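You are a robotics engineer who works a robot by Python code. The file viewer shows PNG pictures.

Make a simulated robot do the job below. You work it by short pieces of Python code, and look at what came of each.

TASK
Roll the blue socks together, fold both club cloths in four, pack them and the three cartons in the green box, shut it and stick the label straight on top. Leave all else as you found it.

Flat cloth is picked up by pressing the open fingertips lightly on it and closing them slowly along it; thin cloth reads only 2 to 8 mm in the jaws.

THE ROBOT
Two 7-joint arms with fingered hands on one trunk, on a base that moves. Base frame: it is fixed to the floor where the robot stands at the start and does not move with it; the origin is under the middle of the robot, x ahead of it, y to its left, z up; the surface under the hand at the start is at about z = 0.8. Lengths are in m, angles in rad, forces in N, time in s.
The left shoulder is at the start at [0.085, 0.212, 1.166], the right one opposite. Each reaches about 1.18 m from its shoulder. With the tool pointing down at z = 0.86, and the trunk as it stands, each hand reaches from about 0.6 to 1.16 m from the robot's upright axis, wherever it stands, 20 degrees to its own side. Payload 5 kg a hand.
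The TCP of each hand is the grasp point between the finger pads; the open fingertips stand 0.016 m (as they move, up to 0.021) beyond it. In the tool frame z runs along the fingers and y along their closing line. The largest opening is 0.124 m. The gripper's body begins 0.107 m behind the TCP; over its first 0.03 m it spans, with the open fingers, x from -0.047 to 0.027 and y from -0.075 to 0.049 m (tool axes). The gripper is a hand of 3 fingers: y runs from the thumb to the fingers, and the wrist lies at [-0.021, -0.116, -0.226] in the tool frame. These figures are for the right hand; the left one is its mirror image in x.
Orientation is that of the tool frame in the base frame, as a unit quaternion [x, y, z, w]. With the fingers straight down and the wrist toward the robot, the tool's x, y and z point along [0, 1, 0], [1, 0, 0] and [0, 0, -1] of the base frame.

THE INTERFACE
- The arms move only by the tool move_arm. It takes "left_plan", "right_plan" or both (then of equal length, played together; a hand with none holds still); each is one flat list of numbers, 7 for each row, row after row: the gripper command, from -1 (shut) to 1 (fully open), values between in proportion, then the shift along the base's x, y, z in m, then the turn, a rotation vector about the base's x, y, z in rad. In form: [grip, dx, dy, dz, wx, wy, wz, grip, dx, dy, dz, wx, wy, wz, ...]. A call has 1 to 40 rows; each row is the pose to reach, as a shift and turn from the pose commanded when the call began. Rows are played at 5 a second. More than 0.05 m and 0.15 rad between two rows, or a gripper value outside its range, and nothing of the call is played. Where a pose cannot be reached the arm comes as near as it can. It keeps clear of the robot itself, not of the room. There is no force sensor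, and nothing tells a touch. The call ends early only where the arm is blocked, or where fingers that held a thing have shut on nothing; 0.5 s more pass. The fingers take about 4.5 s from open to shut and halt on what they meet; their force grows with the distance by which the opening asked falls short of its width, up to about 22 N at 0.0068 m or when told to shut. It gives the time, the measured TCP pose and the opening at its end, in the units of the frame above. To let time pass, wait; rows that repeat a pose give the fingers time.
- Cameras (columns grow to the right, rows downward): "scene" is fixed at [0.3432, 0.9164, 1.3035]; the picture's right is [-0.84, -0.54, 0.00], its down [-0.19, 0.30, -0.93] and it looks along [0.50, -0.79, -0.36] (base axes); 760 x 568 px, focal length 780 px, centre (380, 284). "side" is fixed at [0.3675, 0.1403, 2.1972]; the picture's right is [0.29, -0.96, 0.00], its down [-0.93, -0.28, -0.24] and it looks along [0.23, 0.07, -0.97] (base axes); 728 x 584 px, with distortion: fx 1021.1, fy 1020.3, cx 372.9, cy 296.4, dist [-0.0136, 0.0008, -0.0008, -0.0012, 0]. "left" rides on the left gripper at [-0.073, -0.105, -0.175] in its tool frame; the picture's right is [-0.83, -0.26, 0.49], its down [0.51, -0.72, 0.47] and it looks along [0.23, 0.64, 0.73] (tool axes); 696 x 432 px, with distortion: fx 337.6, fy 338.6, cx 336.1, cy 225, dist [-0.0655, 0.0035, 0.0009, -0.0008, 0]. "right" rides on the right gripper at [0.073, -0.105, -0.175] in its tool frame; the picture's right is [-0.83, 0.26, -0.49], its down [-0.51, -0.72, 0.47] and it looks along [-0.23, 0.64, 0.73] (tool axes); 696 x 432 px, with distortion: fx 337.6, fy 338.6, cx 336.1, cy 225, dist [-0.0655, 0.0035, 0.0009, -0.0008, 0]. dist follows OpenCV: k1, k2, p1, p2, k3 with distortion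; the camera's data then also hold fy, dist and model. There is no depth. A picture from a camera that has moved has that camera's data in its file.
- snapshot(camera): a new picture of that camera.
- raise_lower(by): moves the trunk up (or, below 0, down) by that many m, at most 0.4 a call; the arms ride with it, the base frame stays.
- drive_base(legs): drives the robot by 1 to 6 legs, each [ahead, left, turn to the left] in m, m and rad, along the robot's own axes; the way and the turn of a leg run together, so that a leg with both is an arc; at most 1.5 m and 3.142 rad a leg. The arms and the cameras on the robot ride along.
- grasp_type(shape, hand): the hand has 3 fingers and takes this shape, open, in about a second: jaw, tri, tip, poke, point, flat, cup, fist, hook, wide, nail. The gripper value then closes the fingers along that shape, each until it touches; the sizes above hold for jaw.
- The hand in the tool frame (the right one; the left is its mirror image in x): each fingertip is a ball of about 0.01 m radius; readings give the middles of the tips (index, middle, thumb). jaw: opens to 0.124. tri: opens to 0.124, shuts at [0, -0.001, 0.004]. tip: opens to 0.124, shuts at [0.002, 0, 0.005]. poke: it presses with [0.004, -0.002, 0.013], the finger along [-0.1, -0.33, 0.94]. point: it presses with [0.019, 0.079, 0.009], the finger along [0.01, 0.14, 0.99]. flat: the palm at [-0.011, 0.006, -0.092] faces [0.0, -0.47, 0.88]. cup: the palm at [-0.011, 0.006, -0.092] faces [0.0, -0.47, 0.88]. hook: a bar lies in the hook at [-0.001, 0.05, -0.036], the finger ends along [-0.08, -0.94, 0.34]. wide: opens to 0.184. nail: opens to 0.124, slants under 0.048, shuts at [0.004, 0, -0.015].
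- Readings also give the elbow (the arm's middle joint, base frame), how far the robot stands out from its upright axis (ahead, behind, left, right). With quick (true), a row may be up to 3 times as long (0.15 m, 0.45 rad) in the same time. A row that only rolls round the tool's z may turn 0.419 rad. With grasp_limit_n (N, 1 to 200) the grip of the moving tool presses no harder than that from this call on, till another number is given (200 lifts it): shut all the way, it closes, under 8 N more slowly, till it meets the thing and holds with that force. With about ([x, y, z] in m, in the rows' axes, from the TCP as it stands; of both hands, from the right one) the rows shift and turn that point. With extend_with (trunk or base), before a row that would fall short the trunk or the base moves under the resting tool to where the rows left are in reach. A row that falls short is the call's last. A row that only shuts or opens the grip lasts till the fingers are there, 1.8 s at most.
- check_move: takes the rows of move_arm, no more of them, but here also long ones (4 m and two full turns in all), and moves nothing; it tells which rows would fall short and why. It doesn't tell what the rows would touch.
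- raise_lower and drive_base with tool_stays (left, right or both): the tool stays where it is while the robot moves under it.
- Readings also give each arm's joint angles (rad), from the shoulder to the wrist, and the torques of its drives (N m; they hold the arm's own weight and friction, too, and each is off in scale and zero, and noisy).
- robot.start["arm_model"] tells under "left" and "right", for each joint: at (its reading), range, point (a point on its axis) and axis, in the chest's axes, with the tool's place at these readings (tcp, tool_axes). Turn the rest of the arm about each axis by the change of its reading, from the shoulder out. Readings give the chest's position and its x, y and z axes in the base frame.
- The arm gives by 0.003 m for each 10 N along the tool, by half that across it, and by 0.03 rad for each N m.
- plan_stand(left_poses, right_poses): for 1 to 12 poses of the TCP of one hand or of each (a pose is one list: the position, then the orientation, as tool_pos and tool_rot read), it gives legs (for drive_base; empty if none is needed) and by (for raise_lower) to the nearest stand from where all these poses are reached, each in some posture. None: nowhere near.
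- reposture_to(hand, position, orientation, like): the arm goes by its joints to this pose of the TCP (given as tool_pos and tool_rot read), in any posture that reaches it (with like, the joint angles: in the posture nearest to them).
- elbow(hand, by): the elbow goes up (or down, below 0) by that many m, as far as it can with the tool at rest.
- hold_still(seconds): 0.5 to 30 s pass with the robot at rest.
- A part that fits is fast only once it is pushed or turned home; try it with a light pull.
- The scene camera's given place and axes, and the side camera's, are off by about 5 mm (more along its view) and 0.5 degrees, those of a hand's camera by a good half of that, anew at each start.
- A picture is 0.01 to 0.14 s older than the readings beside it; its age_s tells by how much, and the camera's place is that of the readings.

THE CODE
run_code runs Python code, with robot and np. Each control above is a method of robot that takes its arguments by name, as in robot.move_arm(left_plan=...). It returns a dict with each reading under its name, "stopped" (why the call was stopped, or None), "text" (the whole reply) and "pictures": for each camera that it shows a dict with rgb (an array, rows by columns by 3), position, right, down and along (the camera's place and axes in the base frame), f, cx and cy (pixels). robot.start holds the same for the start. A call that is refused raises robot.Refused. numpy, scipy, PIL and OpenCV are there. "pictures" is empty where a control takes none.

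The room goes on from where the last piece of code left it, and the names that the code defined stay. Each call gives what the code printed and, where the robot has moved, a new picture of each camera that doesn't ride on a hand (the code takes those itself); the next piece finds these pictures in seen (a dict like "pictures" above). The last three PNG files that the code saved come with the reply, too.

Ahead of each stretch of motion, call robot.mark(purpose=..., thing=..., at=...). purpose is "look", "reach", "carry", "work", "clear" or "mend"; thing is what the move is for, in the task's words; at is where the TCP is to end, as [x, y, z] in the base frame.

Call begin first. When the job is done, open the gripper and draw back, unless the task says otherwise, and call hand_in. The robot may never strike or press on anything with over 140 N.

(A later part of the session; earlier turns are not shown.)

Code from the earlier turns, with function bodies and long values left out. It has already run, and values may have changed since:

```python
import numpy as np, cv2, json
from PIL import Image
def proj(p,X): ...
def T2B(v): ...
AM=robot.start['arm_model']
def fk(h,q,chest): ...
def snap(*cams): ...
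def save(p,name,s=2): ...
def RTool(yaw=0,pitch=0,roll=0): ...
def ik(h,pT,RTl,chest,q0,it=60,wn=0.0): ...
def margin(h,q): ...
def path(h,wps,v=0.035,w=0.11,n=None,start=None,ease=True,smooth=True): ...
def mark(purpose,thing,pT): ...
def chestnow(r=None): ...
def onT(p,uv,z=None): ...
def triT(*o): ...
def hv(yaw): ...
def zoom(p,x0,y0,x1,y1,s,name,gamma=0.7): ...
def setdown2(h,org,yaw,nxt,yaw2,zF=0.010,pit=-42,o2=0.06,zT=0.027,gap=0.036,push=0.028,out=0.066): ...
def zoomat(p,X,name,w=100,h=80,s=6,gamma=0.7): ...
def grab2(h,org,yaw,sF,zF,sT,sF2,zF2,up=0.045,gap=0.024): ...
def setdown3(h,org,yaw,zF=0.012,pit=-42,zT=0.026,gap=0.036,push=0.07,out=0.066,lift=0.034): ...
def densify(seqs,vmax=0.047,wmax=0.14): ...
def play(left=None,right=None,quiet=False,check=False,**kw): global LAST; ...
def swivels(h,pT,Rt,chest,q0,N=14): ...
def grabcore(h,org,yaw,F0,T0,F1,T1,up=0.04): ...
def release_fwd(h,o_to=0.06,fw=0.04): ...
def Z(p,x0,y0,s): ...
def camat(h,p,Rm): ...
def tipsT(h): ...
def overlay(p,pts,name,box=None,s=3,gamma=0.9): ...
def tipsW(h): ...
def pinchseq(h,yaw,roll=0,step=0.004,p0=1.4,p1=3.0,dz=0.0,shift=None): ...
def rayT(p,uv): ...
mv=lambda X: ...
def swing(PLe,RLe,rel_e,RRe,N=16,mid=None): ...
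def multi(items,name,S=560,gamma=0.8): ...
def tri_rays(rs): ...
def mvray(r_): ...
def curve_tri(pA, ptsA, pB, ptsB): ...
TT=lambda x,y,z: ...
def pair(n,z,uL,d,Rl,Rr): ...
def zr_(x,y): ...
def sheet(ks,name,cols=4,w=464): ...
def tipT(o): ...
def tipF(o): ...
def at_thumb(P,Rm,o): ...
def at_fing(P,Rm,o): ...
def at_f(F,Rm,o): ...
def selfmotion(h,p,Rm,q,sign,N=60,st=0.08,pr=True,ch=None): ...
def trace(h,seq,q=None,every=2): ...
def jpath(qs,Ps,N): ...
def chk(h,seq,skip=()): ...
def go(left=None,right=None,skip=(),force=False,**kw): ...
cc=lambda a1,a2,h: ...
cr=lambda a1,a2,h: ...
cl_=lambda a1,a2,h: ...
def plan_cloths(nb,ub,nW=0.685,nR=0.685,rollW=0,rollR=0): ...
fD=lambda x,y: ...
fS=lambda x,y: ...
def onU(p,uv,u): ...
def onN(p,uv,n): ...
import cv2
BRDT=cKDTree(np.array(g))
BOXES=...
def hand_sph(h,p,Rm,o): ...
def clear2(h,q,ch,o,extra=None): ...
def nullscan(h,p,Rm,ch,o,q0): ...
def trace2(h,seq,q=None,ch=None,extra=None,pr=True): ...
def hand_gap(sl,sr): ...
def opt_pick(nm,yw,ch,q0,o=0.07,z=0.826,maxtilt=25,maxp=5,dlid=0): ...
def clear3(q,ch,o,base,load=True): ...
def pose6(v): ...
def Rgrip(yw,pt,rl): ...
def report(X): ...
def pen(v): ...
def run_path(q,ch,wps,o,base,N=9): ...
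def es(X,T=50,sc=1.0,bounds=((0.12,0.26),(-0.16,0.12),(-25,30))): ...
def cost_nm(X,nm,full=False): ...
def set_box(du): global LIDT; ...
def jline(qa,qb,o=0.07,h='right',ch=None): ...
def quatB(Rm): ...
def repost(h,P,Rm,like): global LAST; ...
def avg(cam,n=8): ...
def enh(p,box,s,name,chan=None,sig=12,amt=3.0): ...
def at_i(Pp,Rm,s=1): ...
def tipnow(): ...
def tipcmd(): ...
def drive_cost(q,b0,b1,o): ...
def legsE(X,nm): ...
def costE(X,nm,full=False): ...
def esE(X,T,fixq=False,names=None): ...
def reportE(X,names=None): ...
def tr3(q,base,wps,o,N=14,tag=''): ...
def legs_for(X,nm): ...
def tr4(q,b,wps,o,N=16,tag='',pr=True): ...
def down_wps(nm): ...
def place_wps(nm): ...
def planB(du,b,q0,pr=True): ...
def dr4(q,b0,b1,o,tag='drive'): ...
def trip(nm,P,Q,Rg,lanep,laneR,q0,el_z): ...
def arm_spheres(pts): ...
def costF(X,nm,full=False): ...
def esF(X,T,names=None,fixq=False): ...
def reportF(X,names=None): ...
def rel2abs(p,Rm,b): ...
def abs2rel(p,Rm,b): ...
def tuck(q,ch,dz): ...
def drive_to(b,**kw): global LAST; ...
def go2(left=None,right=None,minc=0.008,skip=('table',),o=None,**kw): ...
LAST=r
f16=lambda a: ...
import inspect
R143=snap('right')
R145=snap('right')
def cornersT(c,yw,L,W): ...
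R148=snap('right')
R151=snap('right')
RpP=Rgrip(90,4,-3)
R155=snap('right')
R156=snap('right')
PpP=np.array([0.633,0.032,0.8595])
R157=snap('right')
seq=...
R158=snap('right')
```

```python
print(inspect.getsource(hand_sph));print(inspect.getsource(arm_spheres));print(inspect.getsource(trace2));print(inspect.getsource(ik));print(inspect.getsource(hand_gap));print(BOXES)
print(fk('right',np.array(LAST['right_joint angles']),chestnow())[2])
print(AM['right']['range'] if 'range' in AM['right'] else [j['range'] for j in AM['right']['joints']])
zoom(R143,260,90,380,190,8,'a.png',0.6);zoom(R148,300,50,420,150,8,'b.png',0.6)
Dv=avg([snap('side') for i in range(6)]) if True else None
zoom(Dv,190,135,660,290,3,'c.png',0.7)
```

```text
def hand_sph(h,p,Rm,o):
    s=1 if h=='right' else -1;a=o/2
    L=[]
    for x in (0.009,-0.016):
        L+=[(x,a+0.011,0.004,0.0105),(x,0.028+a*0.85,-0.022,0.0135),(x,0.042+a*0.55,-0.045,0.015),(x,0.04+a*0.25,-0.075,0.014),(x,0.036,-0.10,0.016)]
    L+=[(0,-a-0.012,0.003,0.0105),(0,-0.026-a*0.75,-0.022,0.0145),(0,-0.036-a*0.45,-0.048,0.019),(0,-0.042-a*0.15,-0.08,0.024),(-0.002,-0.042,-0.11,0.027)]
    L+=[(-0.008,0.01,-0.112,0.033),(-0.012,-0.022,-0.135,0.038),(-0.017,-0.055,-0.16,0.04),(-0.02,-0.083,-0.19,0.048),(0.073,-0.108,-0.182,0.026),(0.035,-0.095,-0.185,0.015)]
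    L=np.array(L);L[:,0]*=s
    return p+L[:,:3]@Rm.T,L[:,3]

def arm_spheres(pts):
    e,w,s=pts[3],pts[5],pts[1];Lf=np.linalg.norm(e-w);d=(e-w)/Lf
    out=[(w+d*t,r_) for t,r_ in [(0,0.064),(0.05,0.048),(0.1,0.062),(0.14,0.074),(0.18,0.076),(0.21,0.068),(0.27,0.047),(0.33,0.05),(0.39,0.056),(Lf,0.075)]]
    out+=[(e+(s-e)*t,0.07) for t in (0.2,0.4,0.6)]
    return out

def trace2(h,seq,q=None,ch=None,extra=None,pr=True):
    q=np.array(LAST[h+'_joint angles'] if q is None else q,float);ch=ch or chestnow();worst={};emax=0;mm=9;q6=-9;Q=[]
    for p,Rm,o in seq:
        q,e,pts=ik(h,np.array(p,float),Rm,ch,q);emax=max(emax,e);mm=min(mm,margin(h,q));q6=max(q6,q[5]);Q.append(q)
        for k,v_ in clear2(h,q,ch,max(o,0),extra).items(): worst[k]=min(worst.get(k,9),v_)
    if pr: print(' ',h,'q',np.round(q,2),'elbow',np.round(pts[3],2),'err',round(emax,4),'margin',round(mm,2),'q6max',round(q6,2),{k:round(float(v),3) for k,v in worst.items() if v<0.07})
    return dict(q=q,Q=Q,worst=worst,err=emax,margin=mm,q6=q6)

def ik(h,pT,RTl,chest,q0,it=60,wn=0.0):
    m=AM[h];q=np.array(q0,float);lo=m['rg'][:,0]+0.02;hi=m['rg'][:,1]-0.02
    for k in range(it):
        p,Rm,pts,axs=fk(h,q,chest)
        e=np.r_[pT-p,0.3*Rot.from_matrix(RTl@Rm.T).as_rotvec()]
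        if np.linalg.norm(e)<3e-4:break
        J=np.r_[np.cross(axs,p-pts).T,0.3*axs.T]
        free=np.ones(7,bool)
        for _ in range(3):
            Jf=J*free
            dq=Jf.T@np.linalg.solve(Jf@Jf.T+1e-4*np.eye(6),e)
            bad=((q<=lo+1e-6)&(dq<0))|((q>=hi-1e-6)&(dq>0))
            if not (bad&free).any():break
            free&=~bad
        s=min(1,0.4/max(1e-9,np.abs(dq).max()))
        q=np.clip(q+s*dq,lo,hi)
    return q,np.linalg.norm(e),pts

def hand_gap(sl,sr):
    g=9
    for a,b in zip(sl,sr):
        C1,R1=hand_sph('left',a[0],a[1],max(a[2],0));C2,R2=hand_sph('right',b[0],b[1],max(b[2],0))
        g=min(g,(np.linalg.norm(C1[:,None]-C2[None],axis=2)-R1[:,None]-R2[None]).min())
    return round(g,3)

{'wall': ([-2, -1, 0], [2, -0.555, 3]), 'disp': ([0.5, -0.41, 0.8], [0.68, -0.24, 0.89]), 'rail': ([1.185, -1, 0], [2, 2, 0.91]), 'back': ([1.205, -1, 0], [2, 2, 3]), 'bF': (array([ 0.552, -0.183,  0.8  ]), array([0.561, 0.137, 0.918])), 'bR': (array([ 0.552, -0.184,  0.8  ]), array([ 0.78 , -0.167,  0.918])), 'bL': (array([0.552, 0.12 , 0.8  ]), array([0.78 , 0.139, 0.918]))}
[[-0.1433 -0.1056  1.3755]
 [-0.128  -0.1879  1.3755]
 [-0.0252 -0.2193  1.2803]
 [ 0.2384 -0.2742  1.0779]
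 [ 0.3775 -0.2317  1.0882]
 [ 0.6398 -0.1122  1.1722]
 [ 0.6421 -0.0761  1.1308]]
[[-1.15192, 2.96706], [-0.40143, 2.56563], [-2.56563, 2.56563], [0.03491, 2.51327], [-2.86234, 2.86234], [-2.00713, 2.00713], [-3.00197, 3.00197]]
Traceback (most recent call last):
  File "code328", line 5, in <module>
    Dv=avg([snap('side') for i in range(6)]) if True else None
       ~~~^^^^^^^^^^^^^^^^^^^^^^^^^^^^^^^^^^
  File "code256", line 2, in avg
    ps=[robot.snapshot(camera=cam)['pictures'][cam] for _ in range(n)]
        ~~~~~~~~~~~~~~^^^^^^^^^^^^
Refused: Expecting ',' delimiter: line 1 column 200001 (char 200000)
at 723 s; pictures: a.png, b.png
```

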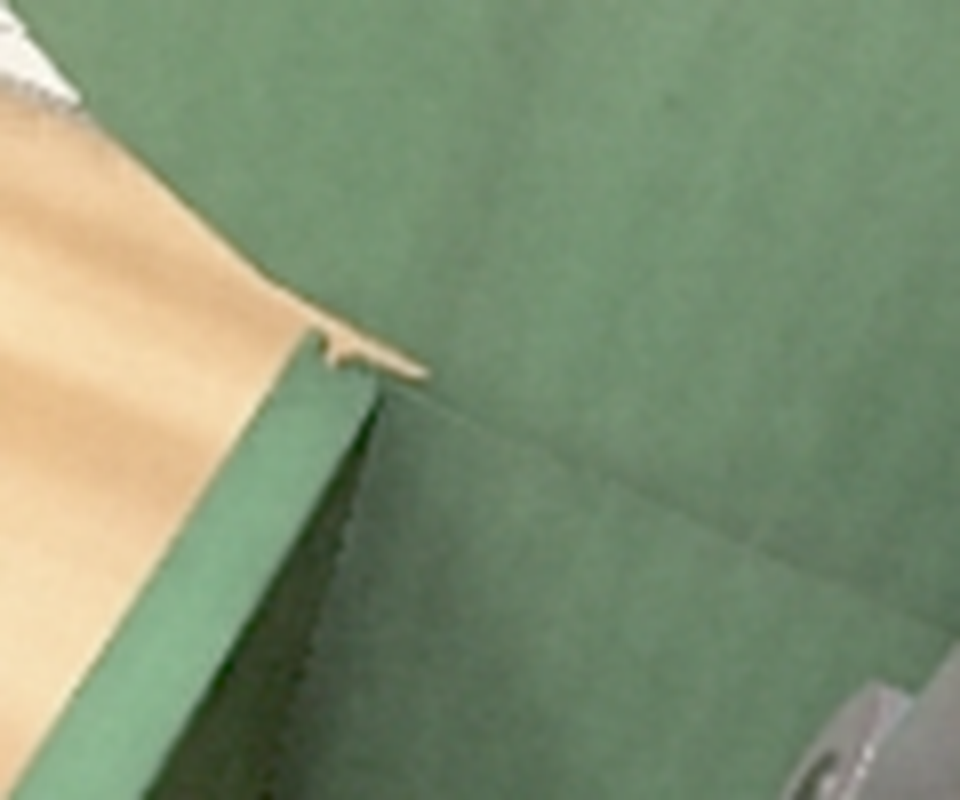

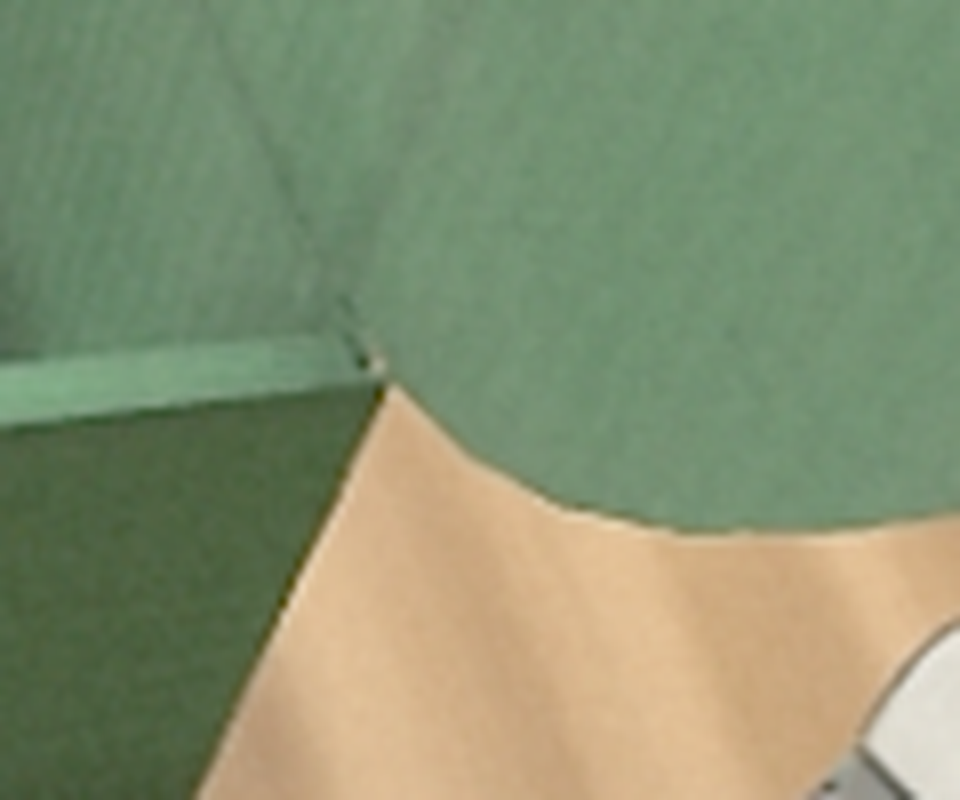

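```python
Dv=avg('side',6);Sv=avg('scene',6)
zoom(Dv,190,135,430,290,5,'a.png',0.7);zoom(Dv,420,135,660,290,5,'b.png',0.7);zoom(Sv,330,50,490,420,3,'c.png',0.7)
```

```text
at 723 s; pictures: a.png, b.png, c.png
```

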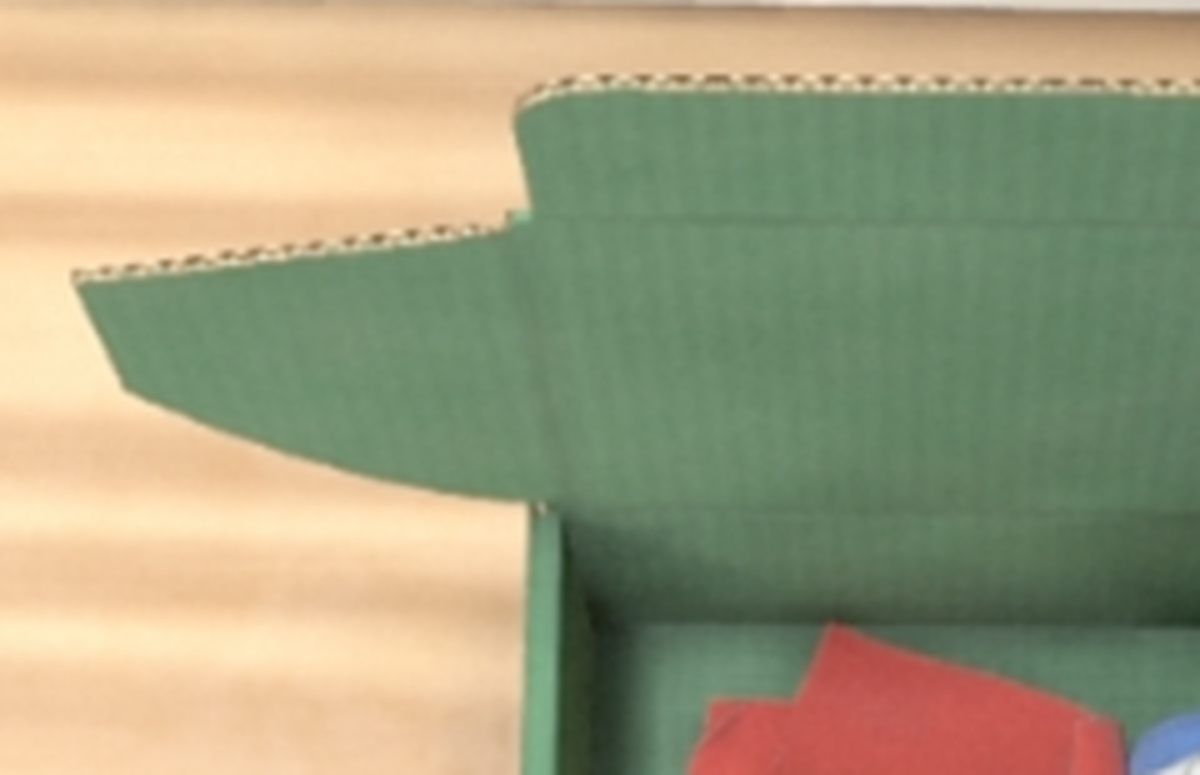

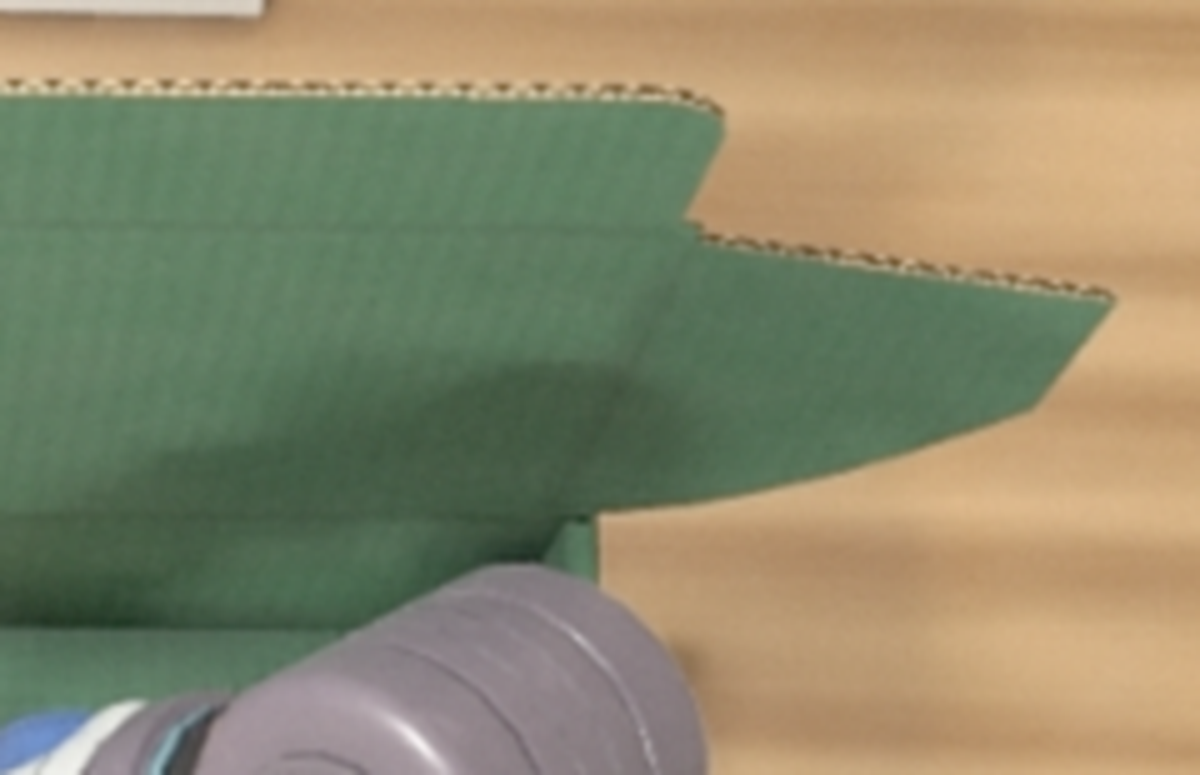

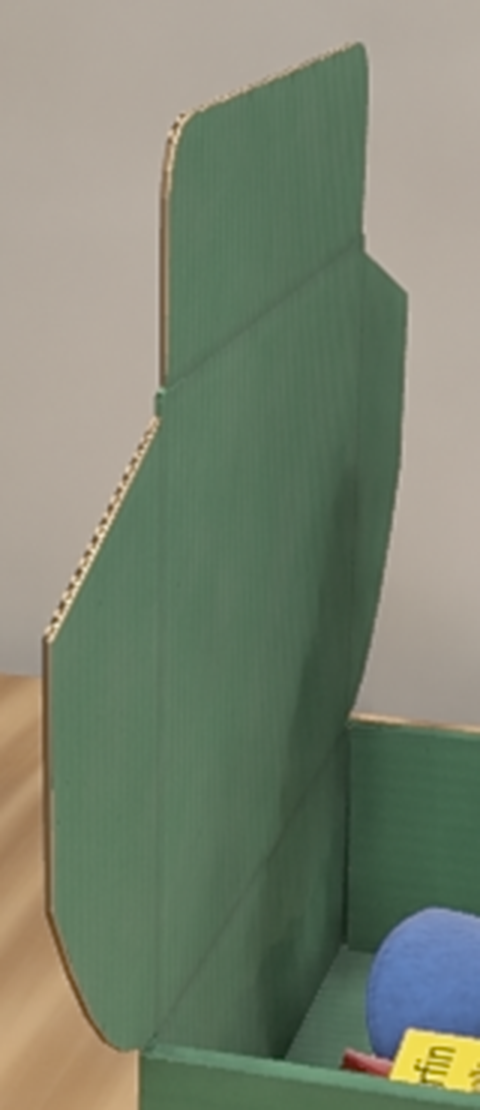

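```python
A_=lambda x,y:(190+x/5-0.4,135+y/5-0.4);B_=lambda x,y:(420+x/5-0.4,135+y/5-0.4);C_=lambda x,y:(330+x/3-0.33,50+y/3-0.33)
PP={'L tip top':(A_(76,283),C_(52,642)),'L tip low':(A_(124,388),C_(52,912)),'L root':(A_(510,234),C_(160,420)),'L crease top':(A_(532,219),C_(168,388)),
'R tip top':(B_(1116,301),C_(408,296)),'R root':(B_(700,245),C_(364,250)),'R crease top':(B_(684,228),C_(361,234)),'flap L':(A_(580,92),C_(192,116)),'flap R':(B_(650,101),C_(360,43)),'L hinge':(A_(566,509),C_(158,1040))}
for k,(a,c) in PP.items():
    X_,e=triT((Dv,a),(Sv,c));print(k,np.round(X_,4),e,np.round(onN(Dv,a,0.778),4))
for nm_,p_ in (('R155',R155),('R148',R148),('R145',R145)): pass
print('right wing low corner',triT((R155,(736/1.5,103/1.5)),(R148,(657/1.5,167/1.5)),(Dv,B_(1034,405))))
print('back right outer',triT((R155,(574/1.5,55/1.5)),(R148,(522/1.5,147/1.5)),(Dv,B_(598,520))))
print('front right outer',triT((R155,(194/1.5,156/1.5)),(R148,(149/1.5,196/1.5)),(R145,(48/1.5,392/1.5))))
```

```text
L tip top [0.7794 0.2262 1.0946] [0.0017, 0.0017] [0.778  0.2251 1.1034]
L tip low [0.7805 0.2274 1.015 ] [0.0018, 0.0018] [0.778  0.2256 1.0281]
L root [0.7789 0.1246 1.1307] [0.0016, 0.0016] [0.778  0.1243 1.1378]
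L crease top [0.7786 0.119  1.1395] [0.0022, 0.0022] [0.778  0.1188 1.1473]
R tip top [ 0.778  -0.2732  1.0932] [0.0032, 0.0032] [ 0.778  -0.2705  1.1028]
R root [ 0.7779 -0.1713  1.1314] [0.0022, 0.0022] [ 0.778  -0.17    1.1375]
R crease top [ 0.7787 -0.1666  1.1388] [0.0026, 0.0026] [ 0.778  -0.1646  1.1481]
flap L [0.7766 0.1032 1.2181] [0.0028, 0.0028] [0.778  0.1035 1.222 ]
flap R [ 0.7775 -0.1461  1.2165] [0.0026, 0.0026] [ 0.778  -0.1447  1.2224]
L hinge [0.7792 0.1263 0.9204] [0.002, 0.002] [0.778  0.1258 0.9313]
right wing low corner (array([ 0.782 , -0.2733,  1.0148]), [0.0005, 0.0004, 0.0002])
back right outer (array([ 0.7803, -0.1817,  0.9211]), [0.0004, 0.0001, 0.0004])
front right outer (array([ 0.5538, -0.1837,  0.922 ]), [0.0003, 0.0003, 0.0003])
at 723 s; pictures: none, as the robot has not moved
```

```python
UC=-0.0235;HN,HZ=0.7805,0.920;LL=0.219;WC=0.1455;FD=0.079;TB=0.0018
WPOLY=np.array([(0,0.003),(0.02,0.005),(0.05,0.022),(0.08,0.055),(0.104,0.095),(0.104,0.174),(0,0.211)])
FPOLY=np.array([(-0.143,0),(0.143,0),(0.143,0.065),(0.128,FD),(-0.128,FD),(-0.143,0.065)])
LPOLY=np.array([(-WC,0),(WC,0),(WC,LL),(-WC,LL)])
def panels(phi=90,wR=0,wL=0,fl=0):
    "name -> (origin, e1, e2, outer normal, polygon)"
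    p=np.radians(phi);es=np.array([-np.cos(p),0,np.sin(p)]);eo=np.array([np.sin(p),0,np.cos(p)]);eu=np.array([0,1.,0]);H=np.array([HN,UC,HZ])
    out={'lid':(H,eu,es,eo,LPOLY)}
    for k,s,a in (('wR',-1,wR),('wL',1,wL)):
        a=np.radians(a);out[k]=(H+s*WC*eu,s*eu*np.cos(a)-eo*np.sin(a),es,eo*np.cos(a)+s*eu*np.sin(a),WPOLY)
    a=np.radians(fl);out['flap']=(H+LL*es,eu,es*np.cos(a)-eo*np.sin(a),eo*np.cos(a)+es*np.sin(a),FPOLY)
    return out
def pdist(C,pan):
    O,e1,e2,m,P=pan;D=C-O;xy=np.c_[D@e1,D@e2];w=D@m
    A=P;B=np.roll(P,-1,0);E=B-A;t=np.clip(((xy[:,None]-A)*E).sum(2)/(E*E).sum(1),0,1);Qp=A+t[...,None]*E
    dd=np.linalg.norm(xy[:,None]-Qp,axis=2);cr=E[:,0]*(xy[:,None,1]-A[:,1])-E[:,1]*(xy[:,None,0]-A[:,0])
    ins=(cr>=0).all(1)|(cr<=0).all(1);j=dd.argmin(1);near=np.where(ins[:,None],xy,Qp[np.arange(len(C)),j])
    X=O+near[:,:1]*e1+near[:,1:]*e2
    return np.linalg.norm(C-X,axis=1),X,near
def hand_sph2(h,p,Rm,o):
    C,Rr=hand_sph(h,p,Rm,o);C2=[];R2=[];lab=[]
    for f,nm in enumerate(('idx','mid','thb')):
        for j in range(5):
            i=5*f+j;C2.append(C[i]);R2.append(Rr[i]);lab.append(nm+str(j))
            if j<4:
                for t in (1/3,2/3): C2.append(C[i]*(1-t)+C[i+1]*t);R2.append(Rr[i]*(1-t)+Rr[i+1]*t);lab.append(nm+'%.1f'%(j+t))
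    for i in range(15,len(C)): C2.append(C[i]);R2.append(Rr[i]);lab.append('body' if i<19 else 'cam')
    return np.array(C2),np.array(R2),lab
def gaps(h,q,ch,o,st):
    p,Rm,pts,_=fk(h,q,ch);C,Rr,lab=hand_sph2(h,p,Rm,o);A=arm_spheres(pts)
    C=np.r_[C,[c for c,_ in A]];Rr=np.r_[Rr,[r_ for _,r_ in A]];lab=lab+['arm']*len(A);out={}
    for k,pan in panels(*st).items():
        d=pdist(C,pan)[0]-Rr-TB;i=d.argmin();out[k]=(d[i],lab[i])
    for k,(lo,hi) in BOXES.items():
        d=np.linalg.norm(C-np.clip(C,lo,hi),axis=1)-Rr;i=d.argmin();out[k]=(d[i],lab[i])
    d=BRDT.query(C)[0]-Rr-0.003;i=d.argmin();out['board']=(d[i],lab[i])
    return out
def trace5(h,seq,sts,q=None,ch=None,lim=0.04,each=False,tag=''):
    q=np.array(LAST[h+'_joint angles'] if q is None else q,float);ch=ch or chestnow();worst={};em=0;mm=9;q6=-9;dq=0
    if not isinstance(sts,list): sts=[sts]*len(seq)
    for (p,Rm,o),st in zip(seq,sts):
        qp=q;q,e,pts=ik(h,np.array(p,float),Rm,ch,q);em=max(em,e);mm=min(mm,margin(h,q));q6=max(q6,q[5]);dq=max(dq,np.abs(q-qp).max())
        g=gaps(h,q,ch,max(o,0),st)
        if each: print('     ',np.round(st),np.round(p,3),{k:(round(float(v),3),l) for k,(v,l) in g.items() if v<lim})
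        for k,v in g.items():
            if k not in worst or v[0]<worst[k][0]: worst[k]=v
    print(' ',tag,h,np.round(q,2),'elb',np.round(pts[3],2),'err',round(em,4),'marg',round(mm,2),'q6',round(q6,2),'dq',round(dq,2),{k:(round(float(v),3),l) for k,(v,l) in worst.items() if v<lim})
    return q
def tipoff(h,o,which='f'):
    s=1 if h=='right' else -1
    return {'f':np.array([-0.0035*s,o/2+0.011,0.004]),'i':np.array([0.009*s,o/2+0.011,0.004]),'m':np.array([-0.016*s,o/2+0.011,0.004]),'t':np.array([0,-o/2-0.012,0.003])}[which]
def touch(h,Rm,o,pan,a,b,gap=0.0,parts=('idx','mid')):
    "TCP so that the fingertips stand at panel coords (a,b) on its outer side, the nearest finger part 'gap' from it"
    O,e1,e2,m,P=pan;p=O+a*e1+b*e2+0.05*m-Rm@tipoff(h,o)
    for _ in range(25):
        C,Rr,lab=hand_sph2(h,p,Rm,o);sel=np.array([l[:3] in parts for l in lab])
        d=(pdist(C[sel],pan)[0]-Rr[sel]-TB).min()-gap
        if abs(d)<1e-4: break
        p=p-m*d*0.8
    return p
for k in ('bF','bR','bL'): BOXES[k][1][2]=0.922
# draw the model on the pictures
def drawbox(p,st,name,box=None,s=3):
    im=np.clip(p['rgb'],0,255).astype(np.uint8);x0,y0,x1,y1=box or (0,0,im.shape[1],im.shape[0])
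    im=cv2.resize(im[y0:y1,x0:x1],None,fx=s,fy=s,interpolation=cv2.INTER_CUBIC)
    for k,(O,e1,e2,m,P) in panels(*st).items():
        uv=np.array([proj(p,T2B(O+a*e1+b*e2)) for a,b in P]);uv=((uv-[x0,y0]+0.5)*s).astype(np.int32)
        cv2.polylines(im,[uv],True,(255,0,255),1,cv2.LINE_AA)
    Image.fromarray(im).save(name)
drawbox(Dv,(90,0,0,0),'a.png',(180,130,680,300),2.4);drawbox(Sv,(90,0,0,0),'b.png',(320,50,500,420),2.4);drawbox(R148,(90,0,0,0),'c.png',(250,0,696,200),2.4)
```

```text
at 723 s; pictures: a.png, b.png, c.png
```

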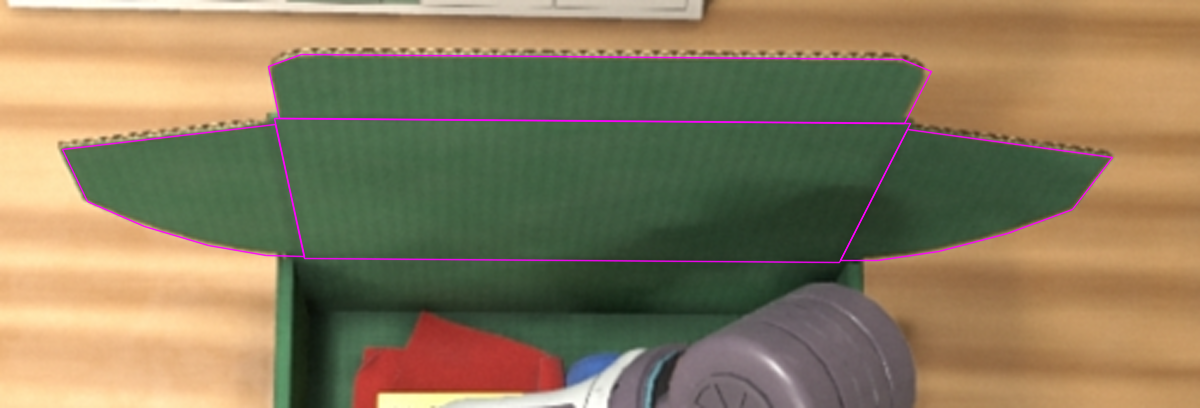

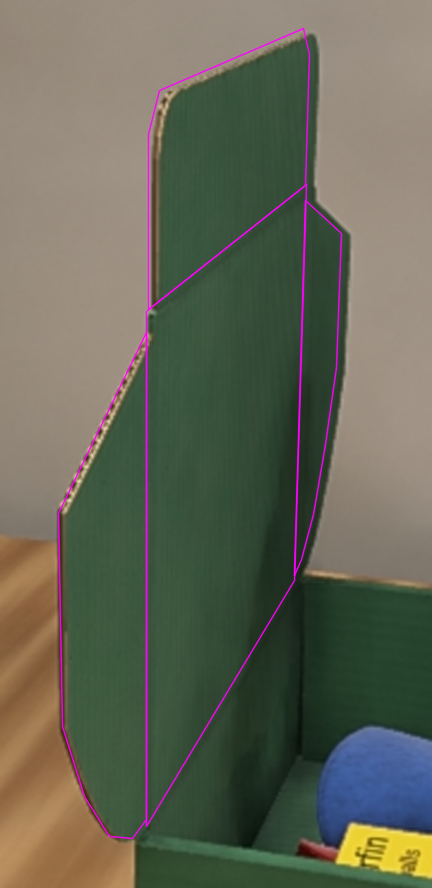

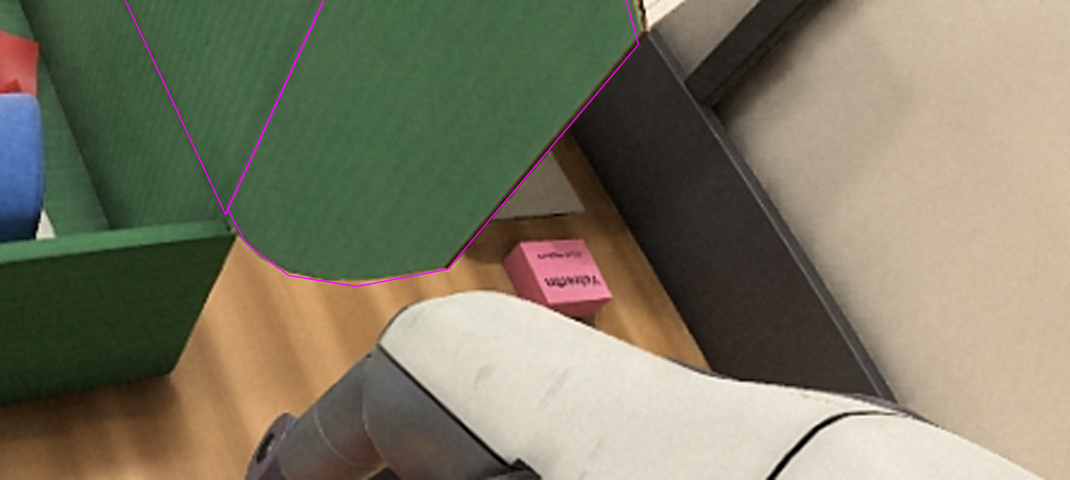

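```python
def sweep(h,key,angs,st0,Rf,o,a,b,gap=0.0):
    seq=[];sts=[]
    for th in angs:
        st=list(st0);st[['lid','wR','wL','flap'].index(key)]=th;Rm=Rf(th);pan=panels(*st)[key]
        seq.append((touch(h,Rm,o,pan,a,b,gap),Rm,o));sts.append(tuple(st))
    return seq,sts
lin=lambda a,b,t:a+(b-a)*t
oF=0.06
for (y0,p0,r0),(y1,p1,r1) in [((0,10,0),(0,25,0)),((0,15,25),(0,25,25)),((-10,20,30),(-10,30,35))]:
    print('--- flap',(y0,p0,r0),(y1,p1,r1))
    Rf=lambda th:RTool(lin(y0,y1,th/130),lin(p0,p1,th/130),lin(r0,r1,th/130))
    sF,stF=sweep('right','flap',np.linspace(0,130,14),(90,0,0,0),Rf,oF,-0.03,0.06)
    P0=sF[0][0]
    s1=path('right',[([0.66,-0.02,1.12],RTool(45,5,r0/2),oF),(P0+[-0.04,0,0.055],Rf(0),oF),(P0+[0.012,0,0.04],Rf(0),oF),(P0+[0.010,0,0],Rf(0),oF)],v=0.04)
    q=trace5('right',s1,(90,0,0,0),tag='R1 %d'%len(s1));print(np.round(P0,3))
    q=trace5('right',sF,stF,q,tag='R2')
    for (ya,pa,ra),(yb,pb,rb) in [((-35,0,60),(-35,0,60)),((-20,10,50),(-30,10,50)),((-10,25,50),(-20,25,50))]:
        Rw_=lambda th:RTool(lin(ya,yb,th/130),lin(pa,pb,th/130),lin(ra,rb,th/130))
        sW,stW=sweep('right','wR',np.linspace(0,125,14),(90,0,0,105),Rw_,oF,0.083,0.10)
        Pw=sW[0][0]
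        s3=path('right',[([0.66,-0.2,1.15],Rw_(0),oF),(Pw+[-0.04,-0.05,0.0],Rw_(0),oF),(Pw+[0.012,-0.04,0],Rw_(0),oF),(Pw+[0.012,0,0],Rw_(0),oF)],start=sF[-1],v=0.04)
        q3=trace5('right',s3[2:],(90,0,0,105),q,tag='   R3 %s'%((ya,pa,ra),))
        q4=trace5('right',sW,stW,q3,tag='   R4')
```

```text
--- flap (0, 10, 0) (0, 25, 0)
  R1 20 right [ 1.12  0.33 -0.39  1.42  0.24 -1.51  0.45] elb [ 0.29 -0.25  1.15] err 0.0002 marg 0.34 q6 -1.45 dq 0.11 {'flap': (0.01, 'mid0')}
[ 0.752 -0.05   1.196]
  R2 right [ 0.76  0.41 -0.41  1.77  0.02 -1.27  0.62] elb [ 0.19 -0.31  1.03] err 0.0003 marg 0.47 q6 -1.27 dq 0.05 {'lid': (0.038, 'idx1'), 'flap': (-0.0, 'idx0')}
     R3 (-35, 0, 60) right [ 0.63  0.31  0.2   1.39  0.58 -0.84  0.83] elb [ 0.14 -0.29  0.99] err 0.0003 marg 0.61 q6 -0.84 dq 0.11 {'lid': (0.038, 'thb0'), 'wR': (0.01, 'idx0'), 'flap': (-0.004, 'mid0')}
     R4 right [ 0.43  0.14  0.16  1.78  0.33 -0.95  1.01] elb [ 0.05 -0.23  0.93] err 0.0003 marg 0.54 q6 -0.85 dq 0.06 {'wR': (-0.0, 'mid0.7')}
     R3 (-20, 10, 50) right [ 0.64  0.38  0.12  1.38  0.63 -0.87  0.67] elb [ 0.15 -0.32  1.01] err 0.0003 marg 0.63 q6 -0.87 dq 0.13 {'wR': (0.008, 'idx2.7'), 'flap': (0.001, 'mid0')}
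     R4 right [ 0.44  0.12  0.11  1.8   0.11 -1.    1.01] elb [ 0.06 -0.22  0.93] err 0.0002 marg 0.52 q6 -0.88 dq 0.06 {'wR': (-0.0, 'mid0.7')}
     R3 (-10, 25, 50) right [ 0.6   0.42  0.05  1.37  0.63 -0.62  0.67] elb [ 0.13 -0.34  1.  ] err 0.0003 marg 0.6 q6 -0.6 dq 0.14 {'lid': (0.039, 'thb0'), 'wR': (0.006, 'idx2.7'), 'flap': (0.004, 'mid0')}
     R4 right [ 0.39  0.05  0.14  1.8   0.01 -0.79  0.94] elb [ 0.03 -0.19  0.92] err 0.0002 marg 0.46 q6 -0.63 dq 0.08 {'wR': (0.0, 'idx1.7')}
--- flap (0, 15, 25) (0, 25, 25)
  R1 22 right [ 0.97  0.32 -0.18  1.5   0.41 -1.29  0.58] elb [ 0.25 -0.27  1.1 ] err 0.0003 marg 0.51 q6 -1.29 dq 0.11 {'flap': (0.01, 'mid0')}
[ 0.752 -0.047  1.194]
  R2 right [ 0.64  0.32 -0.17  1.79  0.21 -1.11  0.71] elb [ 0.15 -0.28  0.99] err 0.0003 marg 0.69 q6 -1.11 dq 0.04 {'flap': (-0.0, 'mid0')}
     R3 (-35, 0, 60) right [ 0.64  0.28  0.23  1.39  0.57 -0.86  0.8 ] elb [ 0.14 -0.28  0.99] err 0.0003 marg 0.62 q6 -0.86 dq 0.13 {'lid': (0.038, 'thb0'), 'wR': (0.011, 'idx0'), 'flap': (0.001, 'mid0')}
     R4 right [ 0.43  0.1   0.19  1.78  0.33 -0.96  0.97] elb [ 0.05 -0.21  0.93] err 0.0003 marg 0.5 q6 -0.87 dq 0.06 {'wR': (-0.0, 'mid0.7')}
     R3 (-20, 10, 50) right [ 0.65  0.36  0.16  1.38  0.61 -0.88  0.64] elb [ 0.15 -0.31  1.  ] err 0.0003 marg 0.63 q6 -0.88 dq 0.16 {'wR': (0.008, 'idx2.7'), 'flap': (0.009, 'mid0')}
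     R4 right [ 0.45  0.09  0.14  1.8   0.11 -1.01  0.97] elb [ 0.06 -0.2   0.93] err 0.0002 marg 0.49 q6 -0.9 dq 0.06 {'wR': (-0.0, 'mid0.7')}
     R3 (-10, 25, 50) right [ 0.6   0.38  0.1   1.37  0.62 -0.65  0.61] elb [ 0.13 -0.32  1.  ] err 0.0003 marg 0.61 q6 -0.64 dq 0.17 {'lid': (0.039, 'thb0'), 'wR': (0.006, 'idx2.7'), 'flap': (0.012, 'mid0')}
     R4 right [ 0.4   0.01  0.17  1.8   0.03 -0.8   0.87] elb [ 0.03 -0.17  0.92] err 0.0002 marg 0.41 q6 -0.66 dq 0.08 {'wR': (0.0, 'idx1.7')}
--- flap (-10, 20, 30) (-10, 30, 35)
  R1 25 right [ 0.91  0.26 -0.18  1.57  0.16 -1.23  0.82] elb [ 0.24 -0.24  1.07] err 0.0003 marg 0.5 q6 -1.23 dq 0.11 {'flap': (0.01, 'mid1.3')}
[ 0.76  -0.039  1.192]
  R2 right [ 0.58  0.22 -0.16  1.82 -0.09 -1.02  1.  ] elb [ 0.12 -0.24  0.97] err 0.0003 marg 0.62 q6 -1.02 dq 0.05 {'flap': (-0.0, 'mid0')}
     R3 (-35, 0, 60) right [ 0.63  0.33  0.17  1.39  0.59 -0.83  0.86] elb [ 0.14 -0.3   0.99] err 0.0003 marg 0.59 q6 -0.82 dq 0.26 {'lid': (0.038, 'thb0'), 'wR': (0.011, 'idx0'), 'flap': (0.006, 'mid0')}
     R4 right [ 0.43  0.16  0.15  1.78  0.33 -0.94  1.04] elb [ 0.05 -0.24  0.93] err 0.0003 marg 0.56 q6 -0.84 dq 0.06 {'wR': (-0.0, 'mid0.7')}
     R3 (-20, 10, 50) right [ 0.64  0.41  0.1   1.38  0.64 -0.85  0.7 ] elb [ 0.15 -0.33  1.01] err 0.0003 marg 0.61 q6 -0.85 dq 0.33 {'wR': (0.008, 'idx2.7'), 'flap': (0.01, 'mid0')}
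     R4 right [ 0.44  0.15  0.09  1.8   0.11 -1.    1.04] elb [ 0.06 -0.23  0.93] err 0.0002 marg 0.55 q6 -0.87 dq 0.06 {'wR': (-0.0, 'mid0.7')}
     R3 (-10, 25, 50) right [ 0.6   0.44  0.02  1.37  0.63 -0.61  0.7 ] elb [ 0.13 -0.35  1.  ] err 0.0003 marg 0.59 q6 -0.59 dq 0.27 {'lid': (0.039, 'thb0'), 'wR': (0.006, 'idx2.7'), 'flap': (0.011, 'mid0')}
     R4 right [ 0.39  0.07  0.12  1.8   0.01 -0.79  0.97] elb [ 0.03 -0.2   0.92] err 0.0002 marg 0.48 q6 -0.62 dq 0.08 {'wR': (0.0, 'idx1.7')}
at 723 s; pictures: none, as the robot has not moved
```

```python
def touch_in(h,Rm,o,st,u,z,gap=0.0):
    pan=panels(*st)['lid'];O,e1,e2,m,P=pan
    return touch(h,Rm,o,(O,e1,e2,-m,P),u-UC,z-HZ,gap)
for (ya,pa,ra),(yb,pb,rb) in [((35,0,-60),(35,0,-60)),((25,5,-50),(30,5,-50)),((45,0,-70),(45,0,-70)),((30,0,-45),(40,0,-45))]:
    print('---',(ya,pa,ra))
    RL_=lambda th:RTool(lin(ya,yb,th/130),lin(pa,pb,th/130),lin(ra,rb,th/130))
    Ph=touch_in('left',RL_(0),oF,(90,0,0,0),0.085,1.05);print(np.round(Ph,3))
    s1=path('left',[(Ph+[-0.12,0.08,0.0],RL_(0),oF),(Ph+[-0.01,0,0],RL_(0),oF)],v=0.04)
    q=trace5('left',s1,(90,0,0,0),tag='L1 %d'%len(s1))
    for fl in (110,130,140): print('      flap',fl,gaps('left',ik('left',Ph,RL_(0),chestnow(),q)[0],chestnow(),oF,(90,0,0,fl))['flap'])
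    sW,stW=sweep('left','wL',np.linspace(0,125,14),(90,95,0,105),RL_,oF,0.083,0.10)
    Pw=sW[0][0]
    s3=path('left',[(Ph+[-0.02,0.02,0],RL_(0),oF),([Ph[0]-0.02,Pw[1]+0.05,Pw[2]],RL_(0),oF),(Pw+[0.012,0.045,0],RL_(0),oF),(Pw+[0.012,0,0],RL_(0),oF)],start=s1[-1],v=0.03)
    q3=trace5('left',s3,(90,95,0,105),q,tag='L2')
    q4=trace5('left',sW,stW,q3,tag='L3')
    print('   hands',hand_gap([(Ph,RL_(0),oF)]*len(sF),sF))
```

```text
--- (35, 0, -60)
[0.73  0.063 1.055]
  L1 21 left [ 0.94  0.24 -0.83  1.4   0.27 -0.73  1.73] elb [0.13 0.38 1.07] err 0.0 marg 0.34 q6 -0.53 dq 0.17 {'lid': (0.01, 'idx1'), 'wL': (0.014, 'idx1.3')}
      flap 110 (np.float64(0.011168842508985016), 'idx3.3')
      flap 130 (np.float64(0.0012726396111587923), 'idx2.7')
      flap 140 (np.float64(-0.0037061629717385033), 'idx2.3')
  L2 left [ 1.05  0.33 -0.89  1.14  0.57 -0.5   1.53] elb [0.14 0.42 1.11] err 0.0002 marg 0.68 q6 -0.46 dq 0.14 {'lid': (0.019, 'idx1'), 'wL': (0.012, 'mid1'), 'flap': (0.024, 'idx2.7')}
  L3 left [ 0.83  0.29 -0.81  1.54  0.2  -0.76  1.76] elb [0.08 0.4  1.03] err 0.0002 marg 0.7 q6 -0.52 dq 0.07 {'wL': (0.0, 'mid0.7')}
   hands 0.046
--- (25, 5, -50)
[0.725 0.066 1.053]
  L1 19 left [ 1.04  0.29 -0.93  1.39  0.41 -0.79  1.56] elb [0.15 0.4  1.1 ] err 0.0 marg 0.34 q6 -0.58 dq 0.16 {'lid': (0.01, 'idx1'), 'wL': (0.014, 'idx2'), 'flap': (0.039, 'idx2.3')}
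      flap 110 (np.float64(0.001047667207198451), 'idx3.3')
      flap 130 (np.float64(-0.006830905465234899), 'idx2.7')
      flap 140 (np.float64(-0.010249895257439223), 'idx2.3')
  L2 left [ 1.13  0.35 -0.98  1.12  0.71 -0.57  1.3 ] elb [0.16 0.44 1.14] err 0.0002 marg 0.72 q6 -0.54 dq 0.15 {'lid': (0.019, 'idx1'), 'wL': (0.01, 'idx2.7'), 'flap': (0.014, 'idx2.7')}
  L3 left [ 0.91  0.31 -0.9   1.55  0.22 -0.89  1.7 ] elb [0.11 0.41 1.06] err 0.0003 marg 0.72 q6 -0.59 dq 0.07 {'wL': (0.0, 'mid0')}
   hands 0.051
--- (45, 0, -70)
[0.734 0.058 1.055]
  L1 24 left [ 0.77  0.09 -0.63  1.41 -0.1  -0.68  1.9 ] elb [0.09 0.31 1.01] err 0.0 marg 0.34 q6 -0.41 dq 0.2 {'lid': (0.01, 'idx0'), 'wL': (0.018, 'idx1')}
      flap 110 (np.float64(0.017993856464026046), 'idx3.3')
      flap 130 (np.float64(0.003411114175748075), 'idx2.7')
      flap 140 (np.float64(-0.0029178829208381858), 'idx2.3')
  L2 left [ 0.9   0.2  -0.65  1.16  0.13 -0.45  1.81] elb [0.12 0.36 1.05] err 0.0003 marg 0.52 q6 -0.42 dq 0.14 {'lid': (0.019, 'idx0'), 'wL': (0.01, 'mid1.3'), 'flap': (0.032, 'idx2.3')}
  L3 left [ 0.65  0.12 -0.62  1.54 -0.15 -0.69  1.89] elb [0.04 0.31 0.97] err 0.0003 marg 0.52 q6 -0.48 dq 0.07 {'lid': (0.03, 'thb0'), 'wL': (-0.0, 'mid1')}
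   hands 0.039
--- (30, 0, -45)
[0.723 0.065 1.055]
  L1 19 left [ 1.1   0.28 -0.99  1.38  0.46 -0.91  1.57] elb [0.17 0.4  1.13] err 0.0 marg 0.34 q6 -0.59 dq 0.16 {'lid': (0.01, 'idx1'), 'wL': (0.013, 'idx2'), 'flap': (0.036, 'idx2.3')}
      flap 110 (np.float64(-0.0036772017892099614), 'idx3.3')
      flap 130 (np.float64(-0.010139154433734773), 'idx2.7')
      flap 140 (np.float64(-0.011622236046769084), 'idx2.3')
  L2 left [ 1.17  0.33 -0.99  1.11  0.71 -0.7   1.31] elb [0.17 0.43 1.16] err 0.0003 marg 0.72 q6 -0.68 dq 0.15 {'lid': (0.019, 'idx1'), 'wL': (0.01, 'idx3'), 'flap': (0.01, 'idx3')}
  L3 left [ 0.99  0.29 -0.97  1.54  0.21 -1.07  1.81] elb [0.13 0.4  1.08] err 0.0003 marg 0.69 q6 -0.72 dq 0.07 {'wL': (-0.0, 'mid0.7'), 'flap': (0.036, 'idx2.7')}
   hands 0.047
at 723 s; pictures: none, as the robot has not moved
```

```python
Rf=lambda th:RTool(0,lin(12,22,th/130),15)
sF,stF=sweep('right','flap',np.linspace(0,135,10),(90,0,0,0),Rf,oF,0.075,0.06)
print(np.round(sF[0][0],3),np.round(sF[-1][0],3))
def handgap_pan(h,p,Rm,o,st):
    C,Rr,lab=hand_sph2(h,p,Rm,o);out={}
    for k,pan in panels(*st).items():
        d=pdist(C,pan)[0]-Rr-TB;i=d.argmin();out[k]=(round(float(d[i]),3),lab[i])
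    return out
for ypr_ in [(45,0,-70),(50,0,-80),(45,0,-90),(55,0,-70)]:
  for o in (0.0,0.03,0.06):
    for u_,z_ in ((0.105,1.07),(0.105,1.055)):
        Rm=RTool(*ypr_);Ph=touch_in('left',Rm,o,(90,0,0,0),u_,z_)
        g=[handgap_pan('left',Ph,Rm,o,(90,0,0,f))['flap'] for f in (120,135)];g0=handgap_pan('left',Ph,Rm,o,(90,0,0,0))
        print(ypr_,o,z_,g,g0['lid'],g0['wL'],'hands',hand_gap([(Ph,Rm,o)]*len(sF),sF))
```

```text
[0.752 0.056 1.195] [0.688 0.058 1.096]
(45, 0, -70) 0.0 1.07 [(-0.007, 'thb1.7'), (-0.014, 'thb1')] (0.0, 'idx0') (0.002, 'idx0.7') hands 0.018
(45, 0, -70) 0.0 1.055 [(0.006, 'thb2'), (-0.001, 'thb1.3')] (0.0, 'idx0') (0.002, 'idx0.7') hands 0.028
(45, 0, -70) 0.03 1.07 [(0.003, 'thb1'), (-0.005, 'thb0.3')] (0.0, 'idx0') (0.003, 'idx0.7') hands 0.008
(45, 0, -70) 0.03 1.055 [(0.015, 'thb1.7'), (0.008, 'thb0.7')] (0.0, 'idx0') (0.003, 'idx0.7') hands 0.013
(45, 0, -70) 0.06 1.07 [(0.013, 'thb0.3'), (0.005, 'idx1.3')] (0.0, 'idx0') (0.004, 'idx0.7') hands -0.005
(45, 0, -70) 0.06 1.055 [(0.023, 'idx2.3'), (0.013, 'idx1.7')] (0.0, 'idx0') (0.004, 'idx0.7') hands -0.009
(50, 0, -80) 0.0 1.07 [(0.0, 'thb1.7'), (-0.011, 'thb1')] (0.0, 'idx0') (0.004, 'idx0.7') hands 0.019
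(50, 0, -80) 0.0 1.055 [(0.014, 'thb2'), (0.003, 'thb1.3')] (0.0, 'idx0') (0.004, 'idx0.7') hands 0.023
(50, 0, -80) 0.03 1.07 [(0.006, 'thb1'), (-0.006, 'thb0.3')] (0.0, 'idx0') (0.005, 'idx0.7') hands 0.009
(50, 0, -80) 0.03 1.055 [(0.02, 'thb1.3'), (0.009, 'thb0.7')] (0.0, 'idx0') (0.005, 'idx0.7') hands 0.008
(50, 0, -80) 0.06 1.07 [(0.012, 'thb0.3'), (0.003, 'thb0')] (0.0, 'idx0') (0.006, 'idx0.3') hands -0.009
(50, 0, -80) 0.06 1.055 [(0.026, 'thb0.7'), (0.015, 'thb0')] (0.0, 'idx0') (0.006, 'idx0.3') hands -0.007
(45, 0, -90) 0.0 1.07 [(0.007, 'thb1.7'), (-0.007, 'thb1')] (0.0, 'idx0') (0.002, 'idx0.7') hands 0.025
(45, 0, -90) 0.0 1.055 [(0.022, 'thb1.7'), (0.008, 'thb1')] (0.0, 'idx0') (0.002, 'idx0.7') hands 0.036
(45, 0, -90) 0.03 1.07 [(0.011, 'thb1'), (-0.004, 'thb0.3')] (0.0, 'idx0') (0.003, 'idx0.7') hands 0.015
(45, 0, -90) 0.03 1.055 [(0.025, 'thb1'), (0.011, 'thb0.3')] (0.0, 'idx0') (0.003, 'idx0.7') hands 0.019
(45, 0, -90) 0.06 1.07 [(0.014, 'thb0'), (0.006, 'thb0')] (0.0, 'idx0') (0.004, 'idx0.3') hands -0.007
(45, 0, -90) 0.06 1.055 [(0.029, 'thb0.3'), (0.017, 'thb0')] (0.0, 'idx0') (0.004, 'idx0.3') hands 0.0
(55, 0, -70) 0.0 1.07 [(-0.007, 'thb1.7'), (-0.015, 'thb1')] (0.0, 'idx0') (0.005, 'idx0.7') hands 0.012
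(55, 0, -70) 0.0 1.055 [(0.006, 'thb2'), (-0.002, 'thb1.3')] (0.0, 'idx0') (0.005, 'idx0.7') hands 0.01
(55, 0, -70) 0.03 1.07 [(-0.0, 'thb1.3'), (-0.007, 'thb0.7')] (0.0, 'idx0') (0.006, 'idx0.7') hands 0.001
(55, 0, -70) 0.03 1.055 [(0.013, 'thb1.7'), (0.005, 'thb0.7')] (0.0, 'idx0') (0.006, 'idx0.7') hands -0.002
(55, 0, -70) 0.06 1.07 [(0.008, 'thb0.7'), (-0.0, 'thb0')] (0.0, 'idx0') (0.007, 'idx0.3') hands -0.016
(55, 0, -70) 0.06 1.055 [(0.017, 'idx2.3'), (0.008, 'idx1.7')] (0.0, 'idx0') (0.007, 'idx0.3') hands -0.017
at 723 s; pictures: none, as the robot has not moved
```

```python
oR=0.04;oL=0.03
Rf=lambda th:RTool(0,lin(10,20,th/130),15)
sF,stF=sweep('right','flap',np.linspace(0,135,16),(90,0,0,0),Rf,oR,0.068,0.061)
RH=RTool(42,0,-82);Ph=touch_in('left',RH,oL,(90,0,0,0),0.10,1.058)
print(np.round(Ph,3),[handgap_pan('left',Ph,RH,oL,(90,0,0,f))['flap'] for f in (120,135)],handgap_pan('left',Ph,RH,oL,(90,0,0,0)),hand_gap([(Ph,RH,oL)]*len(sF),sF))
P0=sF[0][0];print(np.round(P0,3))
wl=[(Ph+[-0.13,0.09,0.0],RTool(25,0,-65),oL),(Ph+[-0.015,0,0],RH,oL)]
wr=[([0.66,-0.01,1.11],RTool(50,6,6),oR),(P0+[-0.045,0,0.052],RTool(8,10,14),oR),(P0+[0.004,0,0.05],Rf(0),oR),(P0+[0.014,0,0.022],Rf(0),oR)]
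sl=path('left',wl,v=0.04,n=24);sr=path('right',wr,v=0.04,n=24)
ql=trace5('left',sl,(90,0,0,0),tag='L1',lim=0.06);qr=trace5('right',sr,(90,0,0,0),tag='R1',lim=0.06);print(hand_gap(sl,sr))
trace5('right',sF,stF,qr,tag='R2',lim=0.06)
def arm_gap(sl,sr,ql=None,qr=None):
    ch=chestnow();ql=np.array(LAST['left_joint angles'] if ql is None else ql);qr=np.array(LAST['right_joint angles'] if qr is None else qr);g=9
    for a,b_ in zip(sl,sr):
        S_=[]
        ql=ik('left',np.array(a[0]),a[1],ch,ql)[0];qr=ik('right',np.array(b_[0]),b_[1],ch,qr)[0]
        for h,q_,o in (('left',ql,a[2]),('right',qr,b_[2])):
            p,Rm,pts,_=fk(h,q_,ch);C,Rr=hand_sph(h,p,Rm,max(o,0));A=arm_spheres(pts);S_.append((np.r_[C,[c for c,_ in A]],np.r_[Rr,[x for _,x in A]]))
        g=min(g,(np.linalg.norm(S_[0][0][:,None]-S_[1][0][None],axis=2)-S_[0][1][:,None]-S_[1][1][None]).min())
    return round(g,3)
print('arms',arm_gap(sl,sr),arm_gap([(Ph,RH,oL)]*len(sF),sF,ql,qr))
play(left=sl,right=sr,check=True)
```

```text
[0.745 0.085 1.062] [(0.019, 'thb1.3'), (0.007, 'thb0.3')] {'lid': (0.0, 'idx0'), 'wR': (0.228, 'thb0'), 'wL': (0.003, 'idx0.7'), 'flap': (0.053, 'idx1')} 0.015
[0.762 0.048 1.2  ]
  L1 left [ 0.7   0.05 -0.48  1.35  0.04 -0.39  1.74] elb [0.07 0.29 0.99] err 0.0003 marg 0.35 q6 -0.39 dq 0.14 {'lid': (0.015, 'idx0'), 'wL': (0.017, 'idx0.7'), 'flap': (0.058, 'idx1')}
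  R1 right [ 1.16  0.21 -0.35  1.33  0.3  -1.42  0.59] elb [ 0.3  -0.2   1.16] err 0.0003 marg 0.47 q6 -1.42 dq 0.1 {'lid': (0.059, 'mid1.7'), 'flap': (0.014, 'mid0')}
0.13
  R2 right [ 0.81  0.27 -0.39  1.67  0.09 -1.26  0.75] elb [ 0.2  -0.24  1.03] err 0.0002 marg 0.56 q6 -1.26 dq 0.06 {'lid': (0.034, 'mid1.3'), 'flap': (-0.0, 'mid0')}
arms 0.13 0.015
every row is in reach
left fingertips at the last pose, as now bent (base frame): [[0.703, 0.316, 1.069], [0.7, 0.319, 1.046], [0.659, 0.249, 1.061]]
right fingertips at the last pose, as now bent (base frame): [[0.768, 0.281, 1.226], [0.775, 0.259, 1.22], [0.691, 0.254, 1.211]]
at 723 s; pictures: scene, side
```

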